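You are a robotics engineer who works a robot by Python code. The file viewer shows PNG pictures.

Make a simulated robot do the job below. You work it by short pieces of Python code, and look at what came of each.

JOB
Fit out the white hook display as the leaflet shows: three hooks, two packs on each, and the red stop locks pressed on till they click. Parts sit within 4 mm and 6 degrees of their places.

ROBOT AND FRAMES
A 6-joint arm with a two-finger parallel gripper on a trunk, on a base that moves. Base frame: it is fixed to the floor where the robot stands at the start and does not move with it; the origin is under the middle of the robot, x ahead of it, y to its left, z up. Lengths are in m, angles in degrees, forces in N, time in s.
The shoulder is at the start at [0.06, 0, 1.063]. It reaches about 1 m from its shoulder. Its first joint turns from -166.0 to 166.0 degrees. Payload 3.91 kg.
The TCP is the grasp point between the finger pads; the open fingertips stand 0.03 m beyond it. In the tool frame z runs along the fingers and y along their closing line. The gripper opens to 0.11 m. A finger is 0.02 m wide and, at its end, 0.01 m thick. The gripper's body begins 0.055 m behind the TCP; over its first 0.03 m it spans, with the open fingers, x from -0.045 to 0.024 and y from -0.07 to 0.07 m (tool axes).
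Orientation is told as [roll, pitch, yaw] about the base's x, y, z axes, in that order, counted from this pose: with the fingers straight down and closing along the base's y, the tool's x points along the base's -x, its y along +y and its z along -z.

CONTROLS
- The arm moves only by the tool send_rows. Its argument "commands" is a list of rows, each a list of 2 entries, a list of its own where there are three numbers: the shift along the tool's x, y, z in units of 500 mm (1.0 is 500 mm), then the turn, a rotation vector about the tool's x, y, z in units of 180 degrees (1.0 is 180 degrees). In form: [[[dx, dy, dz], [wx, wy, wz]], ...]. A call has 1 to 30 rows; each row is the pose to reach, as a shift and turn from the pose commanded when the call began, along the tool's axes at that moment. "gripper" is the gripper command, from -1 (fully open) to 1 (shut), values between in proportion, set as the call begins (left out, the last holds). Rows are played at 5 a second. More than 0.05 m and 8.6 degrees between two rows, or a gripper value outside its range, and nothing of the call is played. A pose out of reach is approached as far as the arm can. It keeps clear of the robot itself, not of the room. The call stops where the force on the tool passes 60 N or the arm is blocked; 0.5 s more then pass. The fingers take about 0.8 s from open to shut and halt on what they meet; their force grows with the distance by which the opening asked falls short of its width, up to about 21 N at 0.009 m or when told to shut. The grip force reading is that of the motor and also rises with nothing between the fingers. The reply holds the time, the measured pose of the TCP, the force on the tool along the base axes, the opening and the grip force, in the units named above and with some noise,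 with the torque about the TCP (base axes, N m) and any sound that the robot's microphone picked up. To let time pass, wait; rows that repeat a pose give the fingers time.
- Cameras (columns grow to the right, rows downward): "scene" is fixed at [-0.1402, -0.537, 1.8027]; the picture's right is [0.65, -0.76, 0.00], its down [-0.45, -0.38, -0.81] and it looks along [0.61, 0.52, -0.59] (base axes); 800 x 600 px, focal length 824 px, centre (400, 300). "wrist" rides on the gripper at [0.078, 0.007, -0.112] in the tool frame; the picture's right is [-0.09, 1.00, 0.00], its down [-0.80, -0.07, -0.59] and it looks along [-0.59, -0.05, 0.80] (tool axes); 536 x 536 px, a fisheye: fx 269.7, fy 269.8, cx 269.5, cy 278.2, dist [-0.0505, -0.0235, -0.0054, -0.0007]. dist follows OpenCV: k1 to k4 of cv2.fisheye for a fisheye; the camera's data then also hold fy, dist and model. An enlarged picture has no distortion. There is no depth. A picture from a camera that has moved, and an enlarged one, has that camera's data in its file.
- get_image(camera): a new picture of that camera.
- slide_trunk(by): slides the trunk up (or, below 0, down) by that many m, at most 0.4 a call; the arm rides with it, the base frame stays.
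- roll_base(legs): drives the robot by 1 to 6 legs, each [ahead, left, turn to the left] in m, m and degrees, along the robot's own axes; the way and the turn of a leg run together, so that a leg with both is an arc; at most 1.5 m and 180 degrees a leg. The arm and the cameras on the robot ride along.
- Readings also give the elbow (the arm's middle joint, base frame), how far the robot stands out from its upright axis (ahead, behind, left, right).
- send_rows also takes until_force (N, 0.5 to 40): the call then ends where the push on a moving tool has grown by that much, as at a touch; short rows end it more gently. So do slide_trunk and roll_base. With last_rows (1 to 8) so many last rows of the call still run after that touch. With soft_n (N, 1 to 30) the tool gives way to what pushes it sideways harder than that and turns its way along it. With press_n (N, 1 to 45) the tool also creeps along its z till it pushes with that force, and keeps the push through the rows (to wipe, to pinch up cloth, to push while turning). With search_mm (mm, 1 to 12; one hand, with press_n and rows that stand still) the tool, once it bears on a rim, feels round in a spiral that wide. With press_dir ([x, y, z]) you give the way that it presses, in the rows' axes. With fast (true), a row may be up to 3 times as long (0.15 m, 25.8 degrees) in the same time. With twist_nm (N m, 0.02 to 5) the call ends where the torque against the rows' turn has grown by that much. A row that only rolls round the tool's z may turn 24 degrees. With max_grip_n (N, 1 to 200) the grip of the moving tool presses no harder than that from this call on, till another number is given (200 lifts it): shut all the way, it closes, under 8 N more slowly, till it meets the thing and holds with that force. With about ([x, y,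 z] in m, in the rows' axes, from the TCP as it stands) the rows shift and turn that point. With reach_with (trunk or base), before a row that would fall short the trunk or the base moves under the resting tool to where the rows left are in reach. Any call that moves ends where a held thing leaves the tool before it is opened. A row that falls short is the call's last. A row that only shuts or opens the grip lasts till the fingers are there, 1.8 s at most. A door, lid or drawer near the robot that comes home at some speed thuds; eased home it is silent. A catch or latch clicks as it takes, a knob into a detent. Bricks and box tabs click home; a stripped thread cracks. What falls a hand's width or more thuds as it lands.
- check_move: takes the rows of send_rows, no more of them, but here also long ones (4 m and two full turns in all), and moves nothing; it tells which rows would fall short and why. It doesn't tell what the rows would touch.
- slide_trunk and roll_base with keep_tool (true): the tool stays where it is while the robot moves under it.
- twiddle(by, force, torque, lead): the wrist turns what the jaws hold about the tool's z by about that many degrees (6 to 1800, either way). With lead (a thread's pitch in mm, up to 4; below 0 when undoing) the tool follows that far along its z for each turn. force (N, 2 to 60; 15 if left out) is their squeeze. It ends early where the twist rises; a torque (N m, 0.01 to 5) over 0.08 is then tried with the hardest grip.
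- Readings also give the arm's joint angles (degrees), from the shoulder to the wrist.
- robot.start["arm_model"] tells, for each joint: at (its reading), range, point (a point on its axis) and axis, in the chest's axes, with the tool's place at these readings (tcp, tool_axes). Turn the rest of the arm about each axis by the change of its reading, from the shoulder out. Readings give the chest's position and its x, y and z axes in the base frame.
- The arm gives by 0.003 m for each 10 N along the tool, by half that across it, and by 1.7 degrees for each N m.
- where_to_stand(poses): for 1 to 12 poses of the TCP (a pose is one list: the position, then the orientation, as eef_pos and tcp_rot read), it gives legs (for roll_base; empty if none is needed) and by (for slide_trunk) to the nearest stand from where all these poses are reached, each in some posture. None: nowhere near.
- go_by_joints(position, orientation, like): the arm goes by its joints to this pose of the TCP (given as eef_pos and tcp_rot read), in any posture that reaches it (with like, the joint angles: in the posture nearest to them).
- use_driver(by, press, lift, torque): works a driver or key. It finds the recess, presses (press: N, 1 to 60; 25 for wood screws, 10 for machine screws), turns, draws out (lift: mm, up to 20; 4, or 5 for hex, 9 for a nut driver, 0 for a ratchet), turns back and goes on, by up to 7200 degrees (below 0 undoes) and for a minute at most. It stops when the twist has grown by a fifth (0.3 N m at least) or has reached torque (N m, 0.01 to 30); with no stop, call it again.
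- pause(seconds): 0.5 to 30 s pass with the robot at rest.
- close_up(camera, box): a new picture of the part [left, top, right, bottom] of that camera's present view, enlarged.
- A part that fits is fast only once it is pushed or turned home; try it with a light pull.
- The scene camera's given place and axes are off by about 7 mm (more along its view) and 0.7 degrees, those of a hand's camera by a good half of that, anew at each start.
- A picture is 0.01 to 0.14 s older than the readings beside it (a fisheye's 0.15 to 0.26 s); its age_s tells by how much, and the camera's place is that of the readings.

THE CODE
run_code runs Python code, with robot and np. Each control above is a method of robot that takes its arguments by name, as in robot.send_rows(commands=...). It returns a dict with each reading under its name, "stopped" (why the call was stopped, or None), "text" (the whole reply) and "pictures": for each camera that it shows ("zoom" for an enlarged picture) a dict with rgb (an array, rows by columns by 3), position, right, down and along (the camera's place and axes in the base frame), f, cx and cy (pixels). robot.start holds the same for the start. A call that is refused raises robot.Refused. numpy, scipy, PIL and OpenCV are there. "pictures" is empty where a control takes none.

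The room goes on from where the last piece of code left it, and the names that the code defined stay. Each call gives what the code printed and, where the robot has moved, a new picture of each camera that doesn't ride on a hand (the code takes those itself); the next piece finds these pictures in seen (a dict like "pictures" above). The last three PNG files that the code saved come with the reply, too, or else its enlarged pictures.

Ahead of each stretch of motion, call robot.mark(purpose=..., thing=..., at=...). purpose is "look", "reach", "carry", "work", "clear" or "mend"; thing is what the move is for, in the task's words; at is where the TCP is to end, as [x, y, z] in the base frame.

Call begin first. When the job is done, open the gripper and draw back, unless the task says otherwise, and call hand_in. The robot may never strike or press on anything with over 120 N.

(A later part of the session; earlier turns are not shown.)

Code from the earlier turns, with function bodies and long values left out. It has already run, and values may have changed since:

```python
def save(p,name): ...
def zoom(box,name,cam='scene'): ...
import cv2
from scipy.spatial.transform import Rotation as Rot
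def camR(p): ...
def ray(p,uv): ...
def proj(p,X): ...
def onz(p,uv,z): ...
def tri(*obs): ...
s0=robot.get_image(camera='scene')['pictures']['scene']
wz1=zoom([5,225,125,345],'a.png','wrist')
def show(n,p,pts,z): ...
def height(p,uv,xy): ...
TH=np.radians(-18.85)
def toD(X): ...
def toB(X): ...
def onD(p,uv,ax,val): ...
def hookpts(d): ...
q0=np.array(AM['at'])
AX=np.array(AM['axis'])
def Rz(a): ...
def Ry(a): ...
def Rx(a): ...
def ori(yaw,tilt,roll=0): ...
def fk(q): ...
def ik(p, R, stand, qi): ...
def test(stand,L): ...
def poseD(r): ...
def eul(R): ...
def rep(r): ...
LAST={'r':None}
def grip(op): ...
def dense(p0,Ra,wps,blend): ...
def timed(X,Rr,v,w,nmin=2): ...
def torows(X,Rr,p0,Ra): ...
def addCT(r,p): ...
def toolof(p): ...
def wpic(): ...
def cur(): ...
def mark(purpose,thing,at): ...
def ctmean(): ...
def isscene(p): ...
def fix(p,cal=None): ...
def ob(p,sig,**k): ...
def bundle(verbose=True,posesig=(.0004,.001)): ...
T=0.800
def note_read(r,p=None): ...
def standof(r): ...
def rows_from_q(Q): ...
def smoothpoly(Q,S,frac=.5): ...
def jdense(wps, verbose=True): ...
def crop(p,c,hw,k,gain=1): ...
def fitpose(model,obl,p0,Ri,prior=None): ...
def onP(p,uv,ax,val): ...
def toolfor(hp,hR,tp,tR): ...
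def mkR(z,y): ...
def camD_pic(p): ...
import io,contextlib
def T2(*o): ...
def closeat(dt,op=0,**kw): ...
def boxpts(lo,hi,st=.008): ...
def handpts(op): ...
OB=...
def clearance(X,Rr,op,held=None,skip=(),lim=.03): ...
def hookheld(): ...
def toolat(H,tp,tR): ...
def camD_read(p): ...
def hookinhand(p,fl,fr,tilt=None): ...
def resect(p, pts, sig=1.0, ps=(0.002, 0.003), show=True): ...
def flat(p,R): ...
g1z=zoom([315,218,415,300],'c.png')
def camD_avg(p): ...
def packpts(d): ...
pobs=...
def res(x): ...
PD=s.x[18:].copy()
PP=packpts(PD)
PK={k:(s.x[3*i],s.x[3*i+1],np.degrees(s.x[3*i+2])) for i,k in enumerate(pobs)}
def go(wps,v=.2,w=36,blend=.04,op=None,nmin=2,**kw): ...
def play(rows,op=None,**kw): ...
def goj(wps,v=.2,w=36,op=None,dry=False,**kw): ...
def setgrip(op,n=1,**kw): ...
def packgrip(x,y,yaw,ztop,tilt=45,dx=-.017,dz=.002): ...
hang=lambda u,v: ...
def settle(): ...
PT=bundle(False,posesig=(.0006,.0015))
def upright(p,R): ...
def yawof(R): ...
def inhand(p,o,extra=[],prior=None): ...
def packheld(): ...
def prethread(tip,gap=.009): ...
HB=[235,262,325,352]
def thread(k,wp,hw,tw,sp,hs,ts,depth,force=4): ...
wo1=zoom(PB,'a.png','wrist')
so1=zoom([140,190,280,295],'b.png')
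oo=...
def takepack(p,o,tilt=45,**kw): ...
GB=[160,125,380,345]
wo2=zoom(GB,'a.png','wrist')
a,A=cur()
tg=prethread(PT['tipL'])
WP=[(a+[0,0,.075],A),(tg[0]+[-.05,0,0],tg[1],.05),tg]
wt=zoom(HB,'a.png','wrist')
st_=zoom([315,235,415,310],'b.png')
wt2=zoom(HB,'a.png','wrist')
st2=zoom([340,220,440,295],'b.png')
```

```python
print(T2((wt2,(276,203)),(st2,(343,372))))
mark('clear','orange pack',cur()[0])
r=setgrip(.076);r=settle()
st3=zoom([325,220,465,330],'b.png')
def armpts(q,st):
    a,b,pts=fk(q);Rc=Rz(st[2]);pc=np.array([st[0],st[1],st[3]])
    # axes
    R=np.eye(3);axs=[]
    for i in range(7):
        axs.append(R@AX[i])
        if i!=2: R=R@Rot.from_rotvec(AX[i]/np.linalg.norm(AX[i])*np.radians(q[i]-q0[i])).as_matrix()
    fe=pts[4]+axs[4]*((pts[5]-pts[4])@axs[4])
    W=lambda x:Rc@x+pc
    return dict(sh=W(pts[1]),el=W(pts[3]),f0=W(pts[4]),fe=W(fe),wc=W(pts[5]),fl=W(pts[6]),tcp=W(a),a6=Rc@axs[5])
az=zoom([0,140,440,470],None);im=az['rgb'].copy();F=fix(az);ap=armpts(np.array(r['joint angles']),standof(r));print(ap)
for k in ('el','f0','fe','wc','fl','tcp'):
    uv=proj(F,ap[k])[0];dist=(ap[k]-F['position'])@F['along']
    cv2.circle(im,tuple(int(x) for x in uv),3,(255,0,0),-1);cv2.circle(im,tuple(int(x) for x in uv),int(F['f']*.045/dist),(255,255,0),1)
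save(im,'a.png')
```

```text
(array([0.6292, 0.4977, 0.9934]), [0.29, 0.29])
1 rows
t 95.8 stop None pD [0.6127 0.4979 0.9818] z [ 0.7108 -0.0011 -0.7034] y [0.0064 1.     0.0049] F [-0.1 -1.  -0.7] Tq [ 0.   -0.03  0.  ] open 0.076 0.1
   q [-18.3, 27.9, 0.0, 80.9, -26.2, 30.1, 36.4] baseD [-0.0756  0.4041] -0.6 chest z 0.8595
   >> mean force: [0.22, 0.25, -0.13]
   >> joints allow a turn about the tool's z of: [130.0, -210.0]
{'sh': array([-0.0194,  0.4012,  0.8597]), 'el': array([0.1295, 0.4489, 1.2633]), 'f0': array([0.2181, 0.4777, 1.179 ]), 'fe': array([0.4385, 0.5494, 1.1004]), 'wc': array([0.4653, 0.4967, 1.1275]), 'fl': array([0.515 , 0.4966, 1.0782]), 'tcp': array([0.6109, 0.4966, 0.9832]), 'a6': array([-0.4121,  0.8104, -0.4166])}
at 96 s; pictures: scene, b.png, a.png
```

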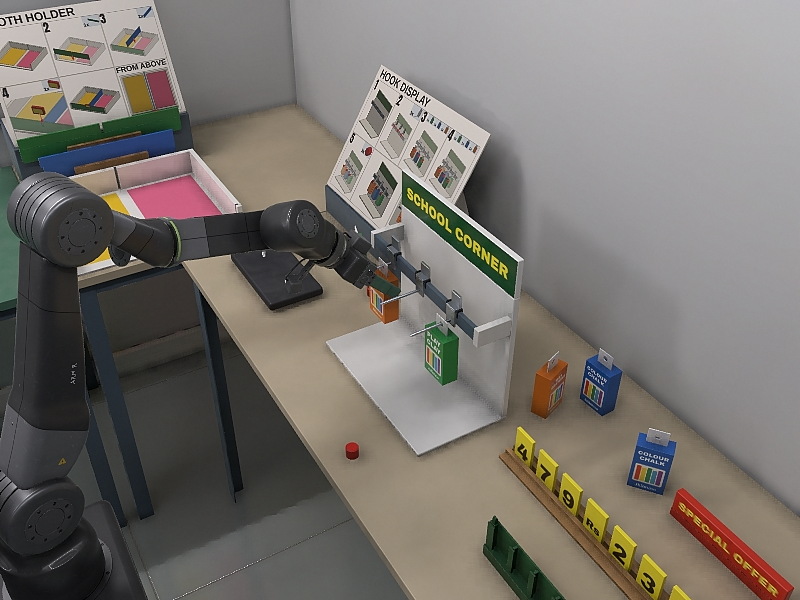

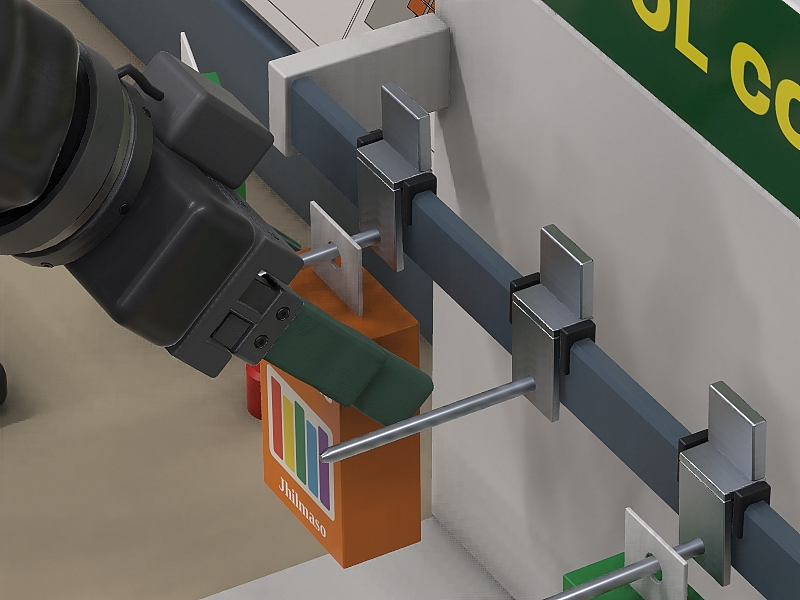

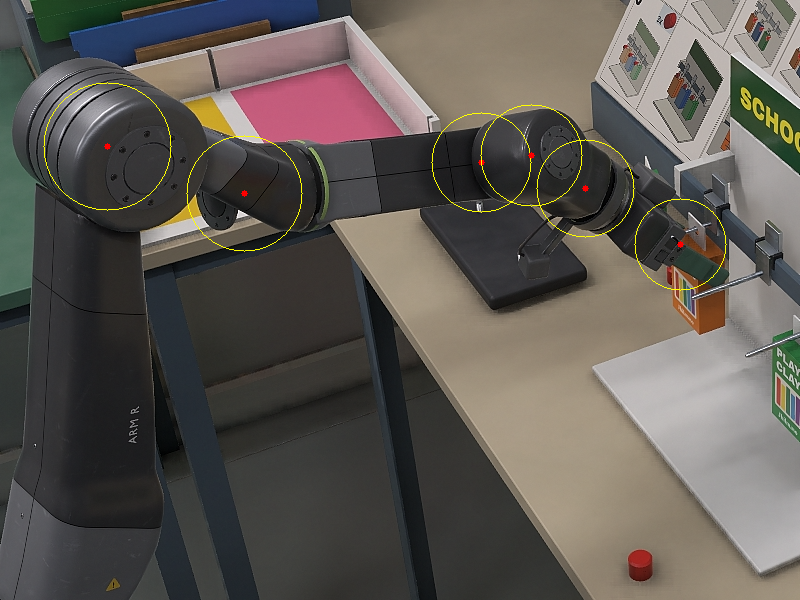

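```python
OB['pL1']=((.63,.498,.94),(.015,.028,.066),0)
with contextlib.redirect_stdout(io.StringIO()): PT=bundle(False,posesig=(.0006,.0015))
print({k:PT[k] for k in ['tipL','tipM','tipR','b1h','b2h','g1fr','o1fr']})
ROOT={k:PT[k+'fr']+[-.0003,.0119,.0076] for k in 'LMR'}
ZT=.8885
for k in ('b1','b2','o2','g1'):
    pp,pR=fitpose(PP,[pobs[k]],(*PK[k][:2],.89),Rz(PK[k][2]),lambda p,R:[(p[2]-ZT)*3e4,R[2,0]*1e4,R[2,1]*1e4]);v=PK[k]=(pp[0],pp[1],yawof(pR))
    OB[k]=((v[0],v[1],T+PD[2]/2),tuple(PD[:3]/2),v[2]);OB[k+'t']=((v[0],v[1],T+PD[2]+PD[4]/2),(.001,PD[3]/2,PD[4]/2),v[2])
c4=onP(s0,(515,455),2,T+.01);print('card',c4,onP(s0,(518,428),0,c4[0]));c5=onP(s0,(670,514),2,T);print('offer',c5,onP(s0,(677,492),0,c5[0]))
OB['cards']=((.67,-.1,.84),(.025,.27,.04),0);OB['offer']=((.81,-.2,.83),(.02,.15,.035),0)
def armclear(q,st,skip=('table',)):
    ap=armpts(q,st);seg=lambda a,b,n:[a+(b-a)*t for t in np.linspace(0,1,n)]
    P=np.array(seg(ap['el'],ap['f0'],4)+seg(ap['f0'],ap['fe'],12)+seg(ap['fe'],ap['wc']-ap['a6']*.02,5)+seg(ap['wc'],ap['fl'],4))
    d={on:np.linalg.norm(np.maximum(np.abs((P-c)@Rz(y))-h,0),axis=1).min()-.045 for on,(c,h,y) in OB.items() if on not in skip}
    k=min(d,key=d.get);return k,round(d[k]*1000)
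GP={45:(-.017,.002),35:(-.013,.004),30:(-.0115,.005),25:(-.0095,.006),20:(-.0075,.007),15:(-.0055,.007),10:(-.0035,.007)}
for st in [(0.06,0.15,0,.86),(0.06,0.0,0,.86),(0.08,-0.08,0,.86),(0.06,0.1,0,1.06),(0.06,0.0,0,1.0)]:
    print(st)
    for k,tl in [('b1',30),('b1',20),('b1',10),('o2',30),('o2',20),('b2',45)]:
        g,G=packgrip(*PK[k],ZT,tl,*GP[tl]);q,e,_=ik(g,G,st,[0,50,0,50,0,60,0]);print('  ',k,tl,q.round(),round(e,3),armclear(q,st))
```

```text
{'tipL': array([0.5712, 0.4977, 0.9946]), 'tipM': array([0.5711, 0.4027, 0.9939]), 'tipR': array([0.571 , 0.3079, 0.9929]), 'b1h': array([0.883 , 0.1841, 0.9026]), 'b2h': array([0.8289, 0.0059, 0.9021]), 'g1fr': array([0.6828, 0.7212, 0.8883]), 'o1fr': array([0.4315, 0.9039, 0.8885])}
fit rms 1.15 max 2.7 pos [0.8825 0.1832 0.8885] rot [-0.    0.    0.04]
fit rms 0.85 max 2.1 pos [0.8281 0.0055 0.8885] rot [-0.   -0.    0.02]
fit rms 0.9 max 2.9 pos [0.8013 0.2225 0.8885] rot [-0.    0.    0.03]
fit rms 0.84 max 2.1 pos [0.705  0.743  0.8885] rot [-0.    0.    0.06]
card [0.678  0.1509 0.81  ] [0.678  0.1517 0.8709]
offer [ 0.8157 -0.0586  0.8   ] [ 0.8157 -0.0591  0.8508]
(0.06, 0.15, 0, 0.86)
   b1 30 [-8. 50.  0. 49. -3. 51.  6.] 0.0 ('panel', -45)
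   b1 20 [-8. 55.  0. 36. -2. 68.  5.] 0.0 ('panel', -43)
   b1 10 [-8. 63.  0. 20. -1. 87.  4.] 0.0 ('panel', -42)
   o2 30 [  -2.   61.    0.   22.   29.  105. -103.] 0.0 ('panel', 19)
   o2 20 [  -5.   59.    0.   26.   19.  100. -102.] 0.0 ('panel', -14)
   b2 45 [ 18.  48.   0.  51.  42.  60. -71.] 0.0 ('cards', 70)
(0.06, 0.0, 0, 0.86)
   b1 30 [-21.  54.   0.  43. -11.  54.  21.] 0.0 ('panel', -40)
   b1 20 [-20.  60.   0.  29.  -6.  72.  17.] 0.0 ('panel', -29)
   b1 10 [-19.  69.   0.   8.  -3.  93.  15.] 0.0 ('panel', -20)
   o2 30 [-14.  63.   0.  18.  30. 101. -91.] 0.0 ('panel', 40)
   o2 20 [-17.  62.   0.  20.  20.  99. -90.] 0.0 ('panel', 4)
   b2 45 [  4.  43.   0.  61.  40.  47. -61.] 0.0 ('cards', 70)
(0.08, -0.08, 0, 0.86)
   b1 30 [-28.  55.   0.  42. -14.  56.  29.] 0.0 ('panel', -34)
   b1 20 [-27.  61.   0.  27.  -8.  74.  24.] 0.0 ('panel', -24)
   b1 10 [-25.  71.   0.   5.  -4.  96.  21.] 0.0 ('panel', -12)
   o2 30 [-20.  63.   0.  19.  30.  97. -86.] 0.0 ('panel', 49)
   o2 20 [-23.  62.   0.  19.  20.  97. -84.] 0.0 ('panel', 12)
   b2 45 [ -4.  40.   0.  66.  37.  40. -55.] 0.0 ('cards', 70)
(0.06, 0.1, 0, 1.06)
   b1 30 [-12.  64.   0.  57.  -9.  29.  16.] 0.0 ('panel', -42)
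   b1 20 [-12.  67.   0.  47.  -4.  47.  11.] 0.0 ('panel', -37)
   b1 10 [-12.  72.   0.  34.  -2.  64.   9.] 0.0 ('panel', -35)
   o2 30 [  -6.   72.    0.   33.   29.   84. -110.] 0.0 ('panel', 27)
   o2 20 [  -9.   69.    0.   37.   20.   78. -106.] 0.0 ('panel', -6)
   b2 45 [ 15.  62.   0.  59.  55.  43. -89.] 0.0 ('cards', 70)
(0.06, 0.0, 0, 1.0)
   b1 30 [-21.  62.   0.  52. -14.  38.  26.] 0.0 ('panel', -39)
   b1 20 [-20.  66.   0.  40.  -7.  56.  19.] 0.0 ('panel', -29)
   b1 10 [-19.  72.   0.  25.  -3.  74.  16.] 0.0 ('panel', -21)
   o2 30 [ -14.   69.    0.   29.   30.   87. -100.] 0.0 ('panel', 40)
   o2 20 [-17.  67.   0.  31.  20.  83. -96.] 0.0 ('panel', 4)
   b2 45 [  5.  54.   0.  65.  52.  37. -78.] 0.0 ('cards', 70)
at 96 s; pictures: none, as the robot has not moved
```

```python
GP[0]=(0,.007);GP[5]=(-.002,.007);GP[40]=(-.015,.003)
for u in (.10,.2):
  for v in (.1,0,-.1,-.2):
    for cz in (1.12,):
        o=[]
        for tl in (20,10,0):
            st=(u,v,10,cz);g,G=packgrip(*PK['b1'],ZT,tl,*GP[tl]);q,e,_=ik(g,G,st,[0,50,0,50,0,60,0]);o.append((tl,int(q[3]),round(float(e),3),armclear(q,st)[1]))
        print(st,o)
print('flipped')
for st in [(.08,0,0,.86),(.08,-.08,0,.86),(.08,0,0,1.0),(.08,-.08,0,1.0),(.08,.05,0,1.1)]:
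    for k,tl in [('b1',45),('b1',35),('b1',25),('b2',45),('o2',25)]:
        g,G=packgrip(*PK[k],ZT,tl,*GP[tl]);sg=1 if k=='b1' else -1;q,e,_=ik(g,G,st,[0,50,0,50,sg*150,-60,-sg*140]);print(st,k,tl,q.round(),round(e,3),armclear(q,st))
    g,G=packgrip(.56,.403,0,.979,35,*GP[35]);q,e,_=ik(g,G,st,[-40,30,0,80,120,-60,-90]);print('   hang',q.round(),round(e,3),armclear(q,st))
```

```text
(0.1, 0.1, 10, 1.12) [(20, 57, 0.0, -37), (10, 47, 0.0, -23), (0, 34, 0.0, -17)]
(0.1, 0, 10, 1.12) [(20, 53, 0.0, -30), (10, 42, 0.0, -18), (0, 28, 0.0, -11)]
(0.1, -0.1, 10, 1.12) [(20, 44, 0.0, -23), (10, 31, 0.0, -10), (0, 14, 0.0, 4)]
(0.1, -0.2, 10, 1.12) [(20, 29, 0.0, -16), (10, 11, 0.0, 0), (0, 2, 0.063, 14)]
(0.2, 0.1, 10, 1.12) [(20, 80, 0.0, -29), (10, 71, 0.0, 2), (0, 62, 0.0, 19)]
(0.2, 0, 10, 1.12) [(20, 77, 0.0, -25), (10, 67, 0.0, -5), (0, 57, 0.0, 17)]
(0.2, -0.1, 10, 1.12) [(20, 69, 0.0, -17), (10, 59, 0.0, -2), (0, 48, 0.0, 18)]
(0.2, -0.2, 10, 1.12) [(20, 57, 0.0, -13), (10, 46, 0.0, 5), (0, 34, 0.0, 24)]
flipped
(0.08, 0, 0, 0.86) b1 45 [ -12.   46.    0.   60.  164.  -30. -160.] 0.038 ('panel', -14)
(0.08, 0, 0, 0.86) b1 35 [ -13.   49.    0.   52.  164.  -45. -161.] 0.106 ('panel', -28)
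(0.08, 0, 0, 0.86) b1 25 [ -14.   52.    0.   42.  164.  -60. -163.] 0.171 ('panel', -5)
(0.08, 0, 0, 0.86) b2 45 [  13.   42.    0.   77. -126.  -42.   93.] 0.0 ('cards', 64)
(0.08, 0, 0, 0.86) o2 25 [  -6.   60.    0.   32. -156.  -94.   76.] 0.0 ('b1t', 71)
   hang [ -48.   26.    0.   70.  151.  -62. -124.] 0.0 ('prongM', 94)
(0.08, -0.08, 0, 0.86) b1 45 [ -18.   50.    0.   52.  162.  -35. -155.] 0.0 ('panel', -4)
(0.08, -0.08, 0, 0.86) b1 35 [ -19.   52.    0.   44.  164.  -50. -157.] 0.063 ('panel', -17)
(0.08, -0.08, 0, 0.86) b1 25 [ -20.   57.    0.   34.  164.  -65. -159.] 0.139 ('panel', -5)
(0.08, -0.08, 0, 0.86) b2 45 [   5.   42.    0.   79. -126.  -36.   99.] 0.0 ('cards', 65)
(0.08, -0.08, 0, 0.86) o2 25 [ -13.   64.    0.   24. -155.  -95.   84.] 0.0 ('b1t', 71)
   hang [ -53.   35.    0.   57.  150.  -69. -121.] 0.0 ('prongM', 94)
(0.08, 0, 0, 1.0) b1 45 [ -11.   56.    0.   64.  160.  -16. -155.] 0.0 ('panel', -4)
(0.08, 0, 0, 1.0) b1 35 [ -12.   58.    0.   58.  164.  -30. -159.] 0.057 ('panel', -16)
(0.08, 0, 0, 1.0) b1 25 [ -13.   60.    0.   51.  164.  -44. -160.] 0.131 ('panel', -5)
(0.08, 0, 0, 1.0) b2 45 [  11.   54.    0.   84. -103.  -33.   67.] 0.0 ('cards', 68)
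(0.08, 0, 0, 1.0) o2 25 [  -6.   66.    0.   43. -155.  -78.   69.] 0.0 ('b1t', 71)
   hang [ -48.   35.    0.   80.  144.  -47. -111.] 0.0 ('prongM', 94)
(0.08, -0.08, 0, 1.0) b1 45 [ -19.   59.    0.   57.  152.  -23. -143.] 0.0 ('panel', -1)
(0.08, -0.08, 0, 1.0) b1 35 [ -18.   61.    0.   51.  164.  -35. -155.] 0.018 ('panel', -5)
(0.08, -0.08, 0, 1.0) b1 25 [ -19.   63.    0.   43.  164.  -49. -156.] 0.103 ('panel', -2)
(0.08, -0.08, 0, 1.0) b2 45 [  2.  53.   0.  86. -96. -27.  67.] 0.0 ('cards', 68)
(0.08, -0.08, 0, 1.0) o2 25 [ -12.   69.    0.   36. -155.  -79.   76.] 0.0 ('b1t', 71)
   hang [ -54.   42.    0.   67.  145.  -54. -109.] 0.0 ('prongM', 94)
(0.08, 0.05, 0, 1.1) b1 45 [  -6.   65.    0.   66.  155.   -5. -153.] 0.0 ('panel', -4)
(0.08, 0.05, 0, 1.1) b1 35 [  -7.   65.    0.   61.  164.  -18. -162.] 0.053 ('panel', -15)
(0.08, 0.05, 0, 1.1) b1 25 [  -8.   67.    0.   55.  164.  -33. -162.] 0.121 ('panel', -3)
(0.08, 0.05, 0, 1.1) b2 45 [ 14.  65.   0.  82. -92. -34.  51.] 0.0 ('cards', 70)
(0.08, 0.05, 0, 1.1) o2 25 [  -2.   73.    0.   47. -155.  -71.   61.] 0.0 ('b1t', 71)
   hang [-45.  41.   0.  89. 132. -33. -98.] 0.0 ('prongM', 94)
at 96 s; pictures: none, as the robot has not moved
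```

```python
F=fix(s0);F2=dict(F);F2['position']=F['position']+[0,0,.204]
X,e=tri((F,(84,415)),(F2,(112,502)));print(X,e,X[:2]-[-.0756,.4041])
print(onP(s0,(131,552),2,X[2])[:2]-[-.0756,.4041],LAST['r']['stands out'])
zoom([0,360,320,600],'a.png')
```

```text
[0.0915 0.4811 0.9104] [0.76, 0.76] [0.1671 0.077 ]
[ 0.1582 -0.209 ] [0.719, 0.28, 0.28, 0.28]
at 96 s; pictures: a.png
```

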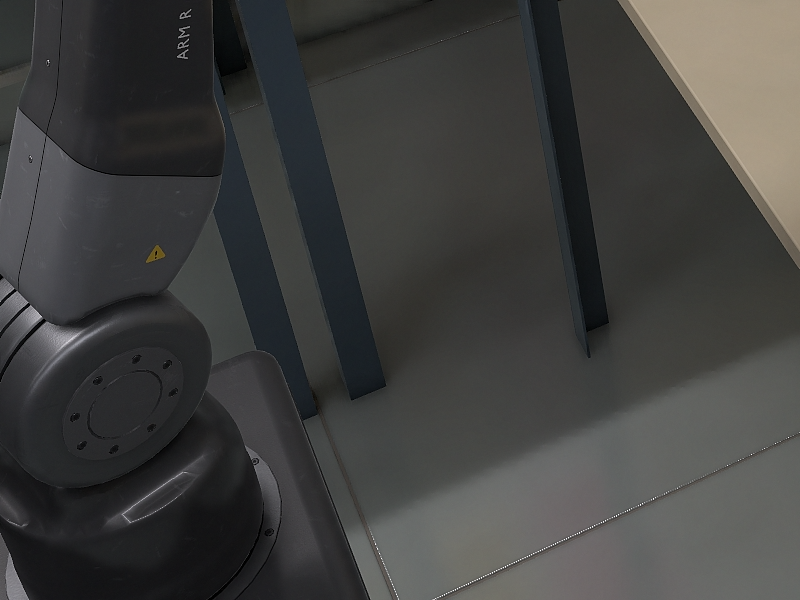

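```python
o,d=ray(wz1,(40,151));print('right leg',toD(o-d*o[2]/d[2]))
GP[-5]=(.002,.007)
for st in [(.2,-.05,0,1.12),(.2,-.15,0,1.12),(.18,-.15,0,1.12),(.215,-.1,0,1.12)]:
    print(st)
    for k,tl in [('b1',5),('b1',0),('b1',-5),('o2',30),('o2',25),('b2',30)]:
        g,G=packgrip(*PK[k],ZT,tl,*GP[tl]);q,e,_=ik(g,G,st,[0,50,0,50,0,60,0]);print('  ',k,tl,q.round(),round(e,3),armclear(q,st))
    for u,v,tl in [(.52,.403,30),(.63,.403,30),(.52,.498,25),(.6,.498,25),(.52,.403,0),(.6,.403,0),(.53,.15,30),(.53,.15,0),(.53,.15,45),(.52,.403,45)]:
        g,G=packgrip(u,v,0,.979,tl,*GP[tl]);q,e,_=ik(g,G,st,[-60,50,0,80,-30,50,90]);print('   hang',u,v,tl,q.round(),round(e,3),armclear(q,st))
for cz in (.86,1.0,1.12):
    for tl in (20,30): print(cz,tl,ik((.40,.42,1.04),ori(15,tl),(-.0756,.404,0,cz),[0,20,0,100,0,30,0])[0].round())
for tl in (30,25,20):
    g,G=packgrip(*PK['o2'],ZT,tl,*GP[tl]);clearance(*dense(g-G[:,2]*.06,G,[(g,G)],0),.074)
g,G=packgrip(*PK['b1'],ZT,0,*GP[0]);clearance(*dense(g-G[:,2]*.06,G,[(g,G)],0),.074,lim=.06)
```

```text
right leg [ 0.4174 -0.8281  0.    ]
(0.2, -0.05, 0, 1.12)
   b1 5 [-27.  66.   0.  58.  -3.  51.  25.] 0.0 ('panel', 8)
   b1 0 [-26.  68.   0.  53.  -0.  59.  23.] 0.0 ('panel', 17)
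   b1 -5 [-26.  70.   0.  47.   2.  67.  21.] 0.0 ('panel', 24)
   o2 30 [ -21.   64.    0.   62.   36.   59. -109.] 0.0 ('panel', 58)
   o2 25 [ -23.   63.    0.   63.   30.   56. -105.] 0.0 ('panel', 41)
   b2 30 [ -4.  55.   0.  85.  49.  21. -77.] 0.0 ('b2t', 77)
   hang 0.52 0.403 30 [-77.  46.   0. 100. -51.  39. 118.] 0.0 ('prongM', 121)
   hang 0.63 0.403 30 [-65.  49.   0.  91. -49.  37. 105.] 0.0 ('prongM', 61)
   hang 0.52 0.498 25 [-79.  53.   0.  79. -34.  48. 101.] 0.0 ('prongL', 116)
   hang 0.6 0.498 25 [-71.  56.   0.  73. -32.  48.  92.] 0.0 ('prongL', 72)
   hang 0.52 0.403 0 [-67.  46.   0.  83.  -0.  51.  67.] 0.0 ('prongM', 89)
   hang 0.6 0.403 0 [-60.  50.   0.  75.  -0.  56.  60.] 0.0 ('hookM', 46)
   hang 0.53 0.15 30 [ -45.   31.    0.  138. -117.   24.  161.] 0.0 ('prongR', 176)
   hang 0.53 0.15 0 [-48.  30.   0. 116.  -0.  34.  48.] 0.0 ('rail', 128)
   hang 0.53 0.15 45 [ -54.   36.    0.  140. -120.   42.  172.] 0.058 ('prongR', 182)
   hang 0.52 0.403 45 [-80.  49.   0. 104. -73.  47. 142.] 0.0 ('prongM', 135)
(0.2, -0.15, 0, 1.12)
   b1 5 [-34.  71.   0.  47.  -3.  58.  32.] 0.0 ('panel', 11)
   b1 0 [-34.  73.   0.  41.  -0.  66.  30.] 0.0 ('panel', 21)
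   b1 -5 [-33.  76.   0.  35.   2.  74.  28.] 0.0 ('wall', 22)
   o2 30 [ -29.   67.    0.   54.   35.   59. -100.] 0.0 ('panel', 62)
   o2 25 [-31.  67.   0.  55.  29.  57. -95.] 0.0 ('panel', 43)
   b2 30 [-16.  55.   0.  85.  42.  16. -60.] 0.0 ('b2t', 77)
   hang 0.52 0.403 30 [-80.  54.   0.  80. -41.  49. 108.] 0.0 ('prongM', 121)
   hang 0.63 0.403 30 [-70.  57.   0.  72. -40.  47.  96.] 0.0 ('prongM', 61)
   hang 0.52 0.498 25 [-81.  63.   0.  55. -29.  60.  95.] 0.0 ('prongL', 116)
   hang 0.6 0.498 25 [-74.  66.   0.  48. -28.  61.  87.] 0.0 ('prongL', 72)
   hang 0.52 0.403 0 [-71.  55.   0.  65.   0.  61.  71.] 0.0 ('prongM', 89)
   hang 0.6 0.403 0 [-64.  59.   0.  56.  -0.  65.  64.] 0.0 ('hookM', 46)
   hang 0.53 0.15 30 [-64.  36.   0. 125. -81.  27. 141.] 0.0 ('prongR', 176)
   hang 0.53 0.15 0 [-57.  36.   0. 105.  -0.  40.  57.] 0.0 ('rail', 128)
   hang 0.53 0.15 45 [ -68.   41.    0.  129. -102.   42.  166.] 0.0 ('prongR', 186)
   hang 0.52 0.403 45 [-83.  56.   0.  85. -61.  53. 128.] 0.0 ('prongM', 135)
(0.18, -0.15, 0, 1.12)
   b1 5 [-33.  73.   0.  42.  -3.  61.  31.] 0.0 ('panel', 9)
   b1 0 [-33.  76.   0.  35.  -0.  69.  29.] 0.0 ('panel', 18)
   b1 -5 [-32.  79.   0.  28.   2.  78.  28.] 0.0 ('wall', 22)
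   o2 30 [-29.  69.   0.  50.  34.  61. -99.] 0.0 ('panel', 60)
   o2 25 [-30.  68.   0.  50.  29.  60. -94.] 0.0 ('panel', 41)
   b2 30 [-16.  57.   0.  82.  38.  17. -56.] 0.0 ('b2t', 77)
   hang 0.52 0.403 30 [-78.  54.   0.  79. -41.  48. 106.] 0.0 ('prongM', 121)
   hang 0.63 0.403 30 [-68.  58.   0.  70. -39.  47.  94.] 0.0 ('prongM', 61)
   hang 0.52 0.498 25 [-79.  64.   0.  54. -28.  60.  93.] 0.0 ('prongL', 116)
   hang 0.6 0.498 25 [-73.  67.   0.  46. -27.  62.  85.] 0.0 ('prongL', 72)
   hang 0.52 0.403 0 [-69.  56.   0.  63.   0.  62.  69.] 0.0 ('prongM', 89)
   hang 0.6 0.403 0 [-63.  60.   0.  53.  -0.  67.  63.] 0.0 ('hookM', 46)
   hang 0.53 0.15 30 [-61.  37.   0. 124. -82.  26. 138.] 0.0 ('prongR', 176)
   hang 0.53 0.15 0 [-55.  37.   0. 102.  -0.  41.  55.] 0.0 ('rail', 128)
   hang 0.53 0.15 45 [ -64.   41.    0.  128. -105.   41.  165.] 0.0 ('prongR', 186)
   hang 0.52 0.403 45 [-81.  57.   0.  84. -62.  52. 127.] 0.0 ('prongM', 135)
(0.215, -0.1, 0, 1.12)
   b1 5 [-31.  67.   0.  57.  -3.  52.  30.] 0.0 ('panel', 11)
   b1 0 [-31.  69.   0.  51.  -0.  60.  27.] 0.0 ('panel', 21)
   b1 -5 [-30.  71.   0.  46.   2.  68.  25.] 0.0 ('wall', 23)
   o2 30 [ -26.   64.    0.   62.   36.   57. -105.] 0.0 ('panel', 62)
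   o2 25 [ -28.   63.    0.   62.   31.   55. -100.] 0.0 ('panel', 43)
   b2 30 [-10.  54.   0.  88.  50.  18. -73.] 0.0 ('b2t', 77)
   hang 0.52 0.403 30 [-80.  49.   0.  91. -45.  44. 115.] 0.0 ('prongM', 121)
   hang 0.63 0.403 30 [-69.  52.   0.  83. -44.  42. 102.] 0.0 ('prongM', 61)
   hang 0.52 0.498 25 [-81.  57.   0.  69. -31.  54. 100.] 0.0 ('prongL', 116)
   hang 0.6 0.498 25 [-74.  60.   0.  63. -30.  54.  91.] 0.0 ('prongL', 72)
   hang 0.52 0.403 0 [-71.  49.   0.  76.   0.  55.  71.] 0.0 ('prongM', 89)
   hang 0.6 0.403 0 [-63.  53.   0.  68.  -0.  59.  63.] 0.0 ('hookM', 46)
   hang 0.53 0.15 30 [-59.  33.   0. 134. -96.  26. 153.] 0.0 ('prongR', 176)
   hang 0.53 0.15 0 [-55.  32.   0. 113.  -0.  36.  55.] 0.0 ('rail', 128)
   hang 0.53 0.15 45 [ -65.   39.    0.  136. -109.   43.  172.] 0.019 ('prongR', 184)
   hang 0.52 0.403 45 [-84.  52.   0.  95. -66.  50. 136.] 0.0 ('prongM', 135)
0.86 20 [-11.   5.   0.  87.   1.  69.  -4.]
0.86 30 [-10.   1.   0.  93.   3.  57.  -5.]
1.0 20 [-11.  12.   0. 103.   2.  45.  -5.]
1.0 30 [-10.   9.   0. 109.   4.  33.  -8.]
1.12 20 [-11.  25.   0. 112.   3.  23.  -7.]
1.12 30 [-10.  24.   0. 116.  13.  11. -17.]
clearances mm {'fing-o2': (9, 0.58), 'fing-b1': (10, 0.85), 'fing-b1t': (15, 0.95), 'fing-o2t': (21, 0.85), 'body-b1t': (12, 1.0)}
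clearances mm {'fing-o2': (9, 0.65), 'fing-b1': (13, 0.73), 'fing-b1t': (19, 0.83), 'fing-o2t': (21, 0.5), 'body-b1t': (18, 1.0)}
clearances mm {'fing-o2': (9, 0.73), 'fing-b1': (15, 0.77), 'fing-b1t': (24, 0.88), 'fing-o2t': (21, 0.61), 'body-b1t': (22, 1.0)}
clearances mm {'fing-o2': (36, 0.93), 'fing-b1': (9, 0.6), 'fing-b1t': (21, 0.15), 'fing-o2t': (51, 0.48), 'body-wall': (49, 0.0), 'body-b1t': (34, 1.0), 'body-o2t': (52, 1.0), 'cam-panel': (58, 0.0)}
at 96 s; pictures: none, as the robot has not moved
```

```python
a,A=cur()
WP=[((.51,.498,1.005),A,.04),((.39,.42,1.04),ori(15,20))]
clearance(*dense(a,A,WP,.04),.078)
mark('clear','orange pack',(.39,.42,1.04))
r=go(WP,v=.2,op=.08)
mark('reach','blue pack',(.671,-.084,1.04))
r=robot.slide_trunk(by=0.257,keep_tool=True);LAST['r']=r;note_read(r);rep(r)
b=r['robot x, y, heading'];bd=toD([b[0],b[1],0]);hd=b[2]-np.degrees(TH);leg=Rz(hd).T@(np.array([.2,-.10,0])-bd);print(leg,hd)
a,A=cur();clearance(*dense(a,A,[(a+np.array([.2,-.1,0])-bd,A)],0),.08,lim=.08)
```

```text
clearances mm {'fing-rail': (17, 0.0), 'fing-brL': (20, 0.0), 'fing-pL1': (10, 0.0), 'body-prongL': (14, 0.0), 'body-prongM': (27, 0.0)}
9 rows
t 99.2 stop None pD [0.3899 0.4204 1.0412] z [ 0.3287  0.0884 -0.9403] y [-0.2597  0.9657  0.    ] F [-0.2  0.2  0.1] Tq [ 0.01 -0.02 -0.01] open 0.0797 0.1
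   q [-11.2, 3.5, 0.0, 87.4, 1.4, 69.1, -4.5] baseD [-0.0756  0.4041] -0.6 chest z 0.8595
   >> joints allow a turn about the tool's z of: [170.0, -160.0]
t 103.4 stop None pD [0.3907 0.4209 1.0401] z [ 0.3287  0.0884 -0.9403] y [-0.2597  0.9657  0.    ] F [ 0.7  0.2 -0.2] Tq [-0.   -0.02  0.01] open 0.0797 0.0
   q [-11.3, 23.3, 0.0, 112.8, 3.2, 24.1, -6.7] baseD [-0.0756  0.4041] -0.6 chest z 1.1154
[ 0.2813 -0.501   0.    ] -0.6499999999999986
clearances mm {'fing-prongR': (72, 0.4)}
at 103 s; pictures: scene
```

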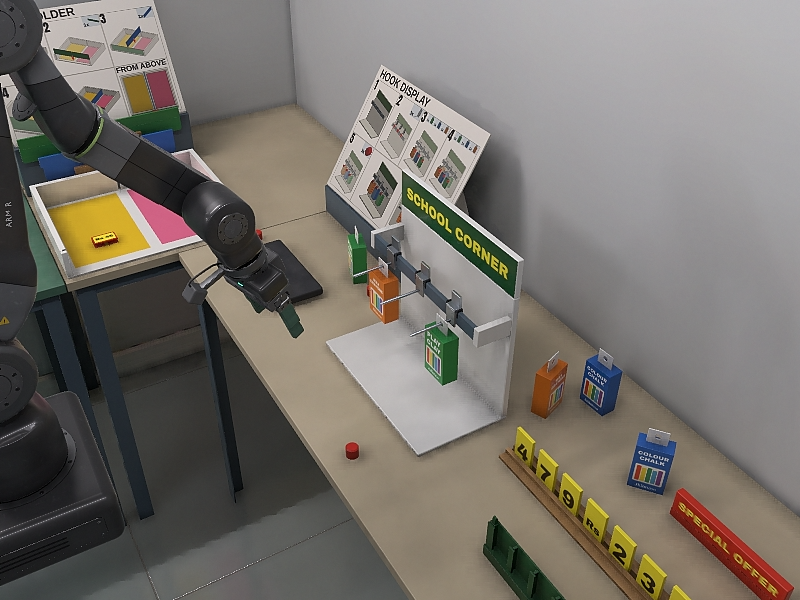

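```python
F=fix(s0);F2=dict(F);F2['position']=F['position']+[0,0,.256]
X,e=tri((F,(76,391)),(F2,(109,500)));print(X,e,X[:2]-[-.0756,.4041])
assert X[0]+.0756<.18
r=robot.roll_base(legs=[[float(leg[0]),float(leg[1]),0]]);LAST['r']=r;note_read(r);rep(r);print(r['stands out'])
settle();save(wpic(),'a.png')
```

```text
[0.091  0.518  0.9306] [0.66, 0.66] [0.1666 0.1139]
t 106.8 stop None pD [ 0.672  -0.0841  1.0398] z [ 0.3287  0.0884 -0.9403] y [-0.2597  0.9657  0.    ] F [ 0.6  0.5 -0.8] Tq [ 0.01 -0.01 -0.03] open 0.0797 0.1
   q [-11.2, 23.2, 0.0, 112.7, 3.2, 24.2, -6.9] baseD [ 0.1993 -0.1003] -0.3 chest z 1.1145
[0.501, 0.28, 0.28, 0.28]
at 107 s; pictures: scene, a.png
```

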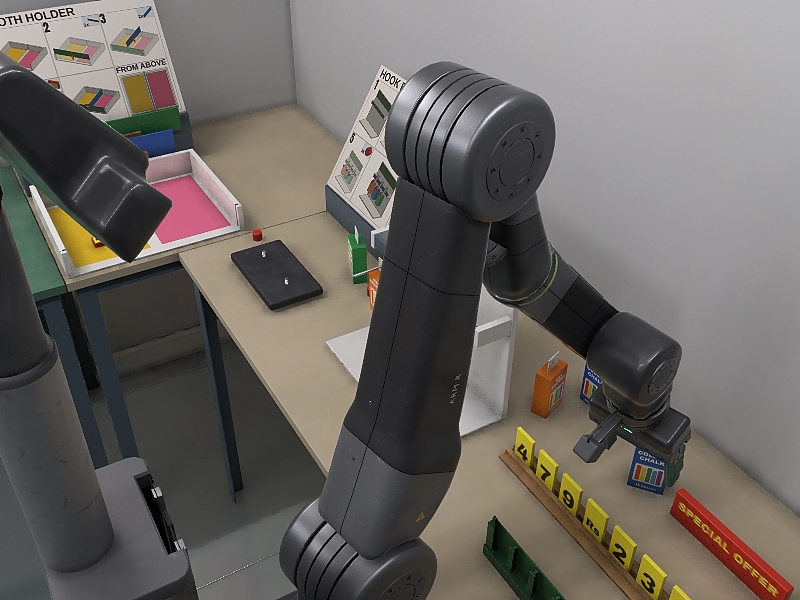

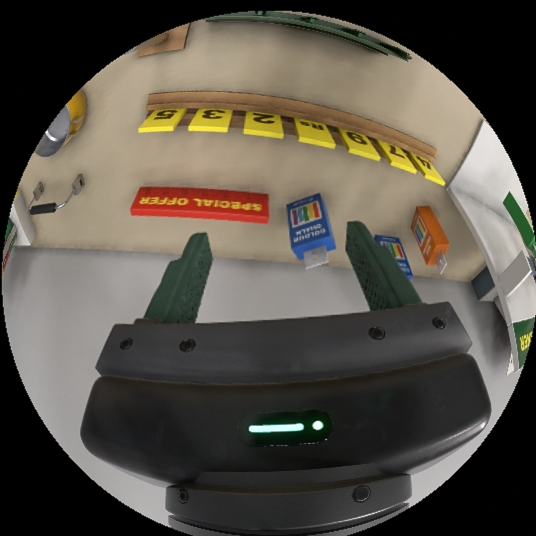

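```python
wf=zoom([270,170,460,300],'b.png','wrist')
def armpath(X,Rr,step=12):
    r=LAST['r'];st=standof(r);q=np.array(r['joint angles'],float);Ms=Rr.as_matrix();out=[];Q=[]
    for i in list(range(0,len(X),step))+[len(X)-1]:
        q,e,_=ik(X[i],Ms[i],st,q);Q.append(q);out.append((armclear(q,st)[::-1],round(i/len(X),2),round(e,3)))
    Q=np.array(Q);print('arm min',min(out),'ikerr',max(o[2] for o in out),'min|j6|',np.abs(Q[:,5]).min().round(),'qmin',Q.min(0).round(),'qmax',Q.max(0).round())
def chk(WP,op,held=None,lim=.03,**kw):
    a,A=cur();X,Rr=dense(a,A,WP,.04);clearance(X,Rr,op,held,lim=lim,**kw);armpath(X,Rr,20)
g,G=packgrip(*PK['b2'],ZT,25,*GP[25]);pre=g-G[:,2]*.045
WP=[(pre-G[:,2]*.03,G),(pre,G)];chk(WP,.08)
mark('reach','blue pack',g)
r=go(WP,v=.18);settle();print(cur())
wb=zoom([170,130,370,330],'a.png','wrist')
```

```text
clearances mm {'fing-b2': (21, 1.0), 'fing-b2t': (25, 1.0)}
arm min ((119, 'b2t'), 1.0, np.float64(0.0)) ikerr 0.0 min|j6| 22.0 qmin [-12.  24.   0.  89.   3.  22. -50.] qmax [-11.  48.   0. 113.  28.  24.  -6.]
8 rows
t 109.9 stop None pD [ 0.8053 -0.0117  0.9374] z [ 0.3408  0.2553 -0.9048] y [-0.6077  0.7942 -0.0047] F [-0.9 -0.4  0.5] Tq [ 0.    0.   -0.01] open 0.0797 0.0
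   q [-11.7, 47.6, 0.0, 89.4, 28.7, 22.5, -50.7] baseD [ 0.1993 -0.1003] -0.3 chest z 1.1163
   >> joints allow a turn about the tool's z of: [220.0, -120.0]
(array([ 0.805 , -0.0114,  0.9365]), array([[-0.7183, -0.6067,  0.3405],
       [-0.5508,  0.7949,  0.2544],
       [-0.4251, -0.0049, -0.9052]]))
at 110 s; pictures: scene, b.png, a.png
```

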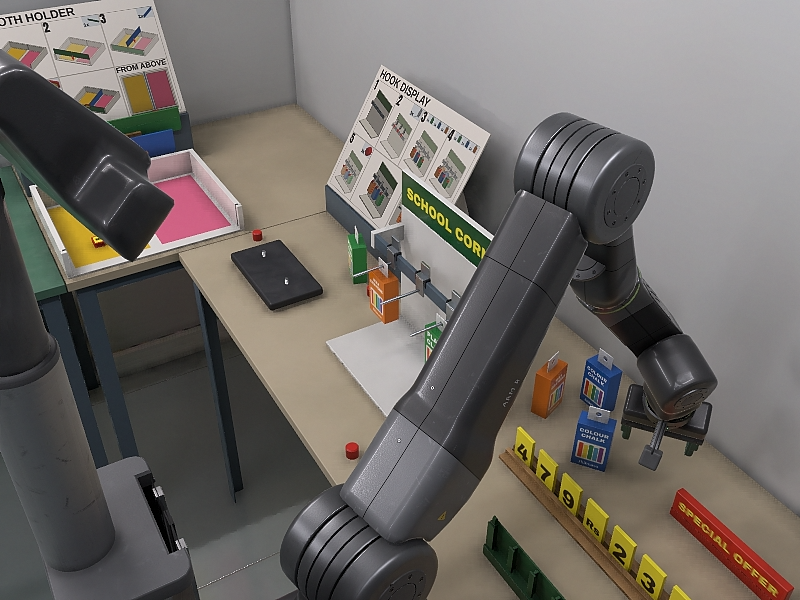

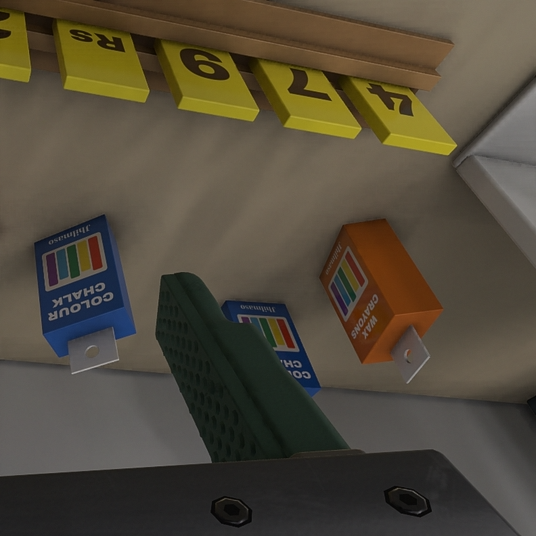

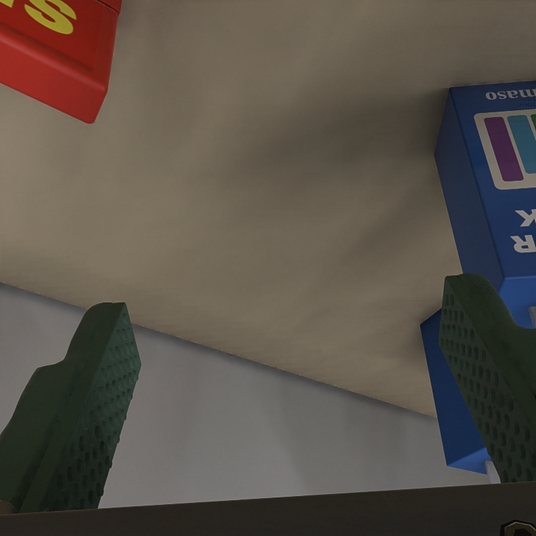

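```python
print(LAST['r']['text'])
s1=robot.get_image(camera='scene')['pictures']['scene']
b2z=zoom([520,340,700,480],'a.png');save(wpic(),'b.png');wb=zoom([300,140,470,310],'c.png','wrist')
print(proj(fix(wf),PT['b2h']),proj(fix(wf),[PK['o2'][0],PK['o2'][1],ZT+.0152]))
```

```text
time: 110.4
eef_pos: [0.7583, -0.2712, 0.9375]
tcp_rot: [-0.3, -25.2, 18.7]
ft_force: [-0.1, 0.1, -0.2]
mean force: [0.13, 0.25, 0.13]
ft_torque: [-0.03, 0.01, 0.01]
opening: 0.0797
finger_force: 0.1
joint angles: [-11.7, 47.6, 0.0, 89.4, 28.7, 22.5, -50.7]
elbow: [0.495, -0.22, 1.4419]
trunk travel left (down, up): [-0.53, 0.01]
robot x, y, heading: [0.1562, -0.1593, -19.2]
stands out: [0.65, 0.28, 0.28, 0.28]
chest position: [0.1585, -0.1612, 1.1163]
chest axes: [[0.9446, -0.3283, -0.0014], [0.3283, 0.9446, -0.0003], [0.0014, -0.0001, 1.0]]
[[ 93.3504 351.2219]] [[410.5992 356.1373]]
at 110 s; pictures: a.png, b.png, c.png
```

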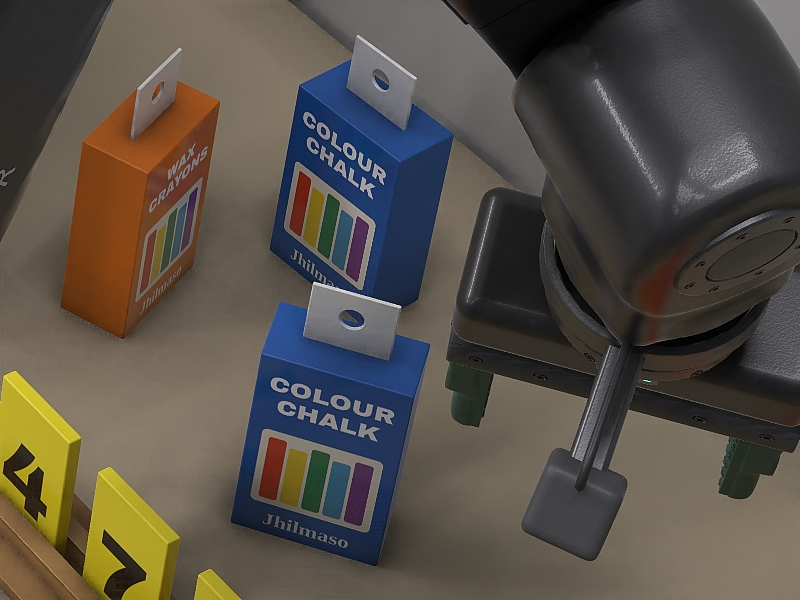

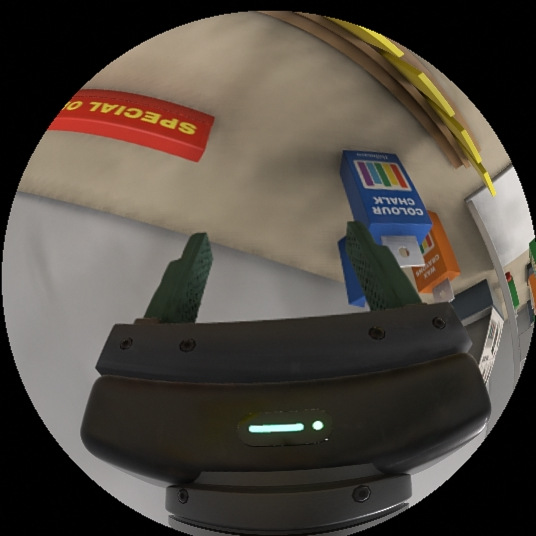

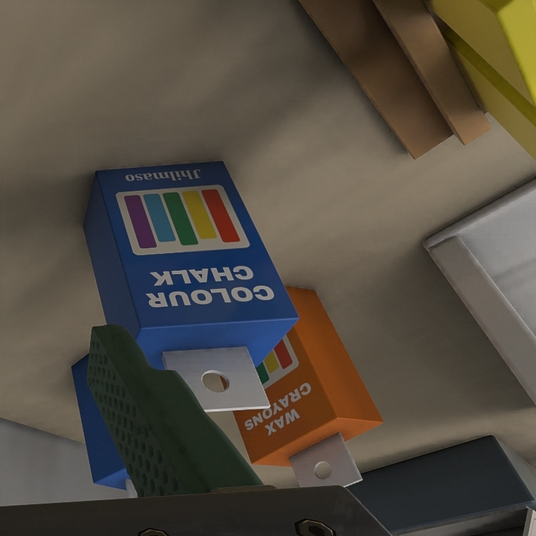

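```python
pobs['b2']=(b2z,dict(fl=(261,353),bl=(279,302),br=(430,344),fr=(416,399),flb=(230,522),frb=(377,566),tl=(313,283),tr=(402,308),h=(352,319)))
pp,pR=fitpose(PP,[pobs['b2'],(wb,dict(fl=(299,317),fr=(138,328),flb=(223,161),frb=(96,170),tl=(269,408),tr=(206,411),h=(215.5,381)))],(.79,.08,.89),Rz(37),upright)
v=PK['b2']=(pp[0],pp[1],yawof(pR));print(v);k='b2'
OB[k]=((v[0],v[1],T+PD[2]/2),tuple(PD[:3]/2),v[2]);OB[k+'t']=((v[0],v[1],T+PD[2]+PD[4]/2),(.001,PD[3]/2,PD[4]/2),v[2])
g,G=packgrip(*PK['b2'],ZT,25,*GP[25]);pre=g-G[:,2]*.045;a,A=cur()
WP=[((a+pre)/2-G[:,2]*.025,G),(pre,G)];chk(WP,.08);chk(WP+[(g,G)],.08)
```

```text
fit rms 4.47 max 24.1 pos [0.781  0.0864 0.8903] rot [-0.05 -0.15 -0.93]
(np.float64(0.7810089536411885), np.float64(0.08636660801364034), np.float64(36.07490242857748))
clearances mm {'fing-b2': (21, 0.98), 'fing-b2t': (14, 0.81)}
arm min ((108, 'panel'), 1.0, np.float64(0.0)) ikerr 0.0 min|j6| 14.0 qmin [-24.  44.   0.  89.  21.  14. -50.] qmax [-12.  48.   0.  96.  28.  22. -31.]
clearances mm {'fing-b2': (12, 0.78), 'fing-b2t': (14, 0.55)}
arm min ((75, 'b2t'), 1.0, np.float64(0.0)) ikerr 0.0 min|j6| 12.0 qmin [-24.  44.   0.  89.  22.  12. -50.] qmax [-12.  53.   0.  95.  28.  22. -33.]
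at 110 s; pictures: none, as the robot has not moved
```

```python
owb=dict(fl=(299,317),fr=(138,328),flb=(223,161),frb=(96,170),tl=(269,408),tr=(206,411),h=(215.5,381))
for p,o in (pobs['b2'],(wb,owb)):
    print({n:(proj(fix(p),pp+pR@PP[n])[0]-uv).round().tolist() for n,uv in o.items()})
owb.pop('tr')
pp,pR=fitpose(PP,[pobs['b2'],(wb,owb)],(.79,.08,.89),Rz(37),upright)
```

```text
{'fl': [-0.0, 0.0], 'bl': [1.0, -1.0], 'br': [-0.0, -0.0], 'fr': [-3.0, -2.0], 'flb': [0.0, -0.0], 'frb': [-1.0, 0.0], 'tl': [-0.0, -1.0], 'tr': [-2.0, -1.0], 'h': [-1.0, 0.0]}
{'fl': [4.0, 0.0], 'fr': [5.0, -1.0], 'flb': [2.0, -2.0], 'frb': [1.0, -1.0], 'tl': [4.0, -1.0], 'tr': [-24.0, 2.0], 'h': [3.0, -0.0]}
fit rms 0.92 max 2.1 pos [0.7822 0.087  0.8891] rot [ 0.03  0.01 -0.47]
at 110 s; pictures: none, as the robot has not moved
```

```python
v=PK['b2']=(pp[0],pp[1],yawof(pR))
g,G=packgrip(*PK['b2'],ZT,20,*GP[20]);pre=g-G[:,2]*.04;a,A=cur()
WP=[(a*.3+pre*.7-G[:,2]*.035,G),(pre,G)];chk(WP+[(g,G)],.08)
mark('reach','blue pack',g)
r=go(WP,v=.14);settle();print(cur())
wb=zoom([170,130,370,330],'a.png','wrist')
```

```text
clearances mm {'fing-b2': (11, 0.76), 'fing-b2t': (15, 0.53)}
arm min ((72, 'b2t'), 1.0, np.float64(0.0)) ikerr 0.0 min|j6| 17.0 qmin [-25.  44.   0.  89.  12.  17. -50.] qmax [-12.  53.   0.  93.  28.  24. -22.]
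7 rows
t 112.1 stop None pD [0.7641 0.0745 0.9333] z [ 0.2669  0.2087 -0.9408] y [-0.5979  0.8015  0.0082] F [-0.5 -0.2  1. ] Tq [-0.    0.03  0.03] open 0.0797 0.0
   q [-24.8, 47.0, 0.0, 93.3, 12.7, 20.8, -23.3] baseD [ 0.1993 -0.1003] -0.3 chest z 1.1163
   >> joints allow a turn about the tool's z of: [190.0, -150.0]
(array([0.7637, 0.0736, 0.9335]), array([[-0.7553, -0.5976,  0.2691],
       [-0.5604,  0.8018,  0.2078],
       [-0.3399,  0.0061, -0.9404]]))
at 113 s; pictures: scene, a.png
```

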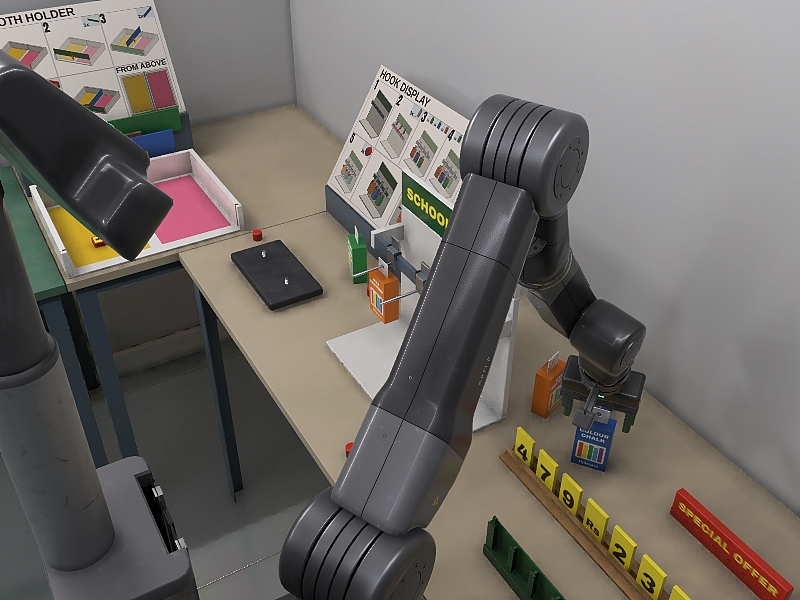

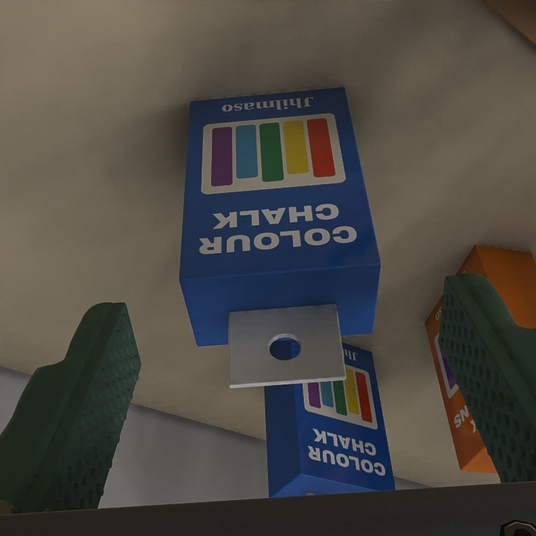

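```python
takepack(wb,dict(fl=(381,264),fr=(179,278),bl=(373,333),br=(197,346),flb=(345,87),frb=(190,101),tl=(346,378),tr=(230,386),h=(284.5,347)),20,dx=GP[20][0],dz=GP[20][1])
wb2=zoom(GB,'a.png','wrist')
```

```text
fit rms 0.46 max 0.9 pos [0.7817 0.0862 0.8892] rot [-0.2  -0.32 -0.74]
[ 0.0119  0.0082 -0.0373]
4 rows
t 114.0 stop None pD [0.7766 0.082  0.8971] z [ 0.2769  0.1979 -0.9403] y [-0.5852  0.8109 -0.0016] F [-0.4  0.6  0.8] Tq [-0.03 -0.01  0.02] open 0.0797 0.1
   q [-25.3, 52.4, 0.0, 90.9, 12.1, 17.4, -21.7] baseD [ 0.1993 -0.1003] -0.3 chest z 1.1163
   >> joints allow a turn about the tool's z of: [190.0, -150.0]
1 rows
t 115.5 stop None pD [0.7769 0.0821 0.8968] z [ 0.2766  0.1984 -0.9403] y [-0.5828  0.8126  0.    ] F [ 0.1 -0.5 -0.4] Tq [ 0.02 -0.03  0.02] open 0.0549 13.4
   q [-25.3, 52.4, 0.0, 90.8, 12.3, 17.5, -21.9] baseD [ 0.1993 -0.1003] -0.3 chest z 1.1162
   >> mean force: [0.16, 0.09, 0.04]
   >> joints allow a turn about the tool's z of: [190.0, -150.0]
at 116 s; pictures: scene, a.png
```

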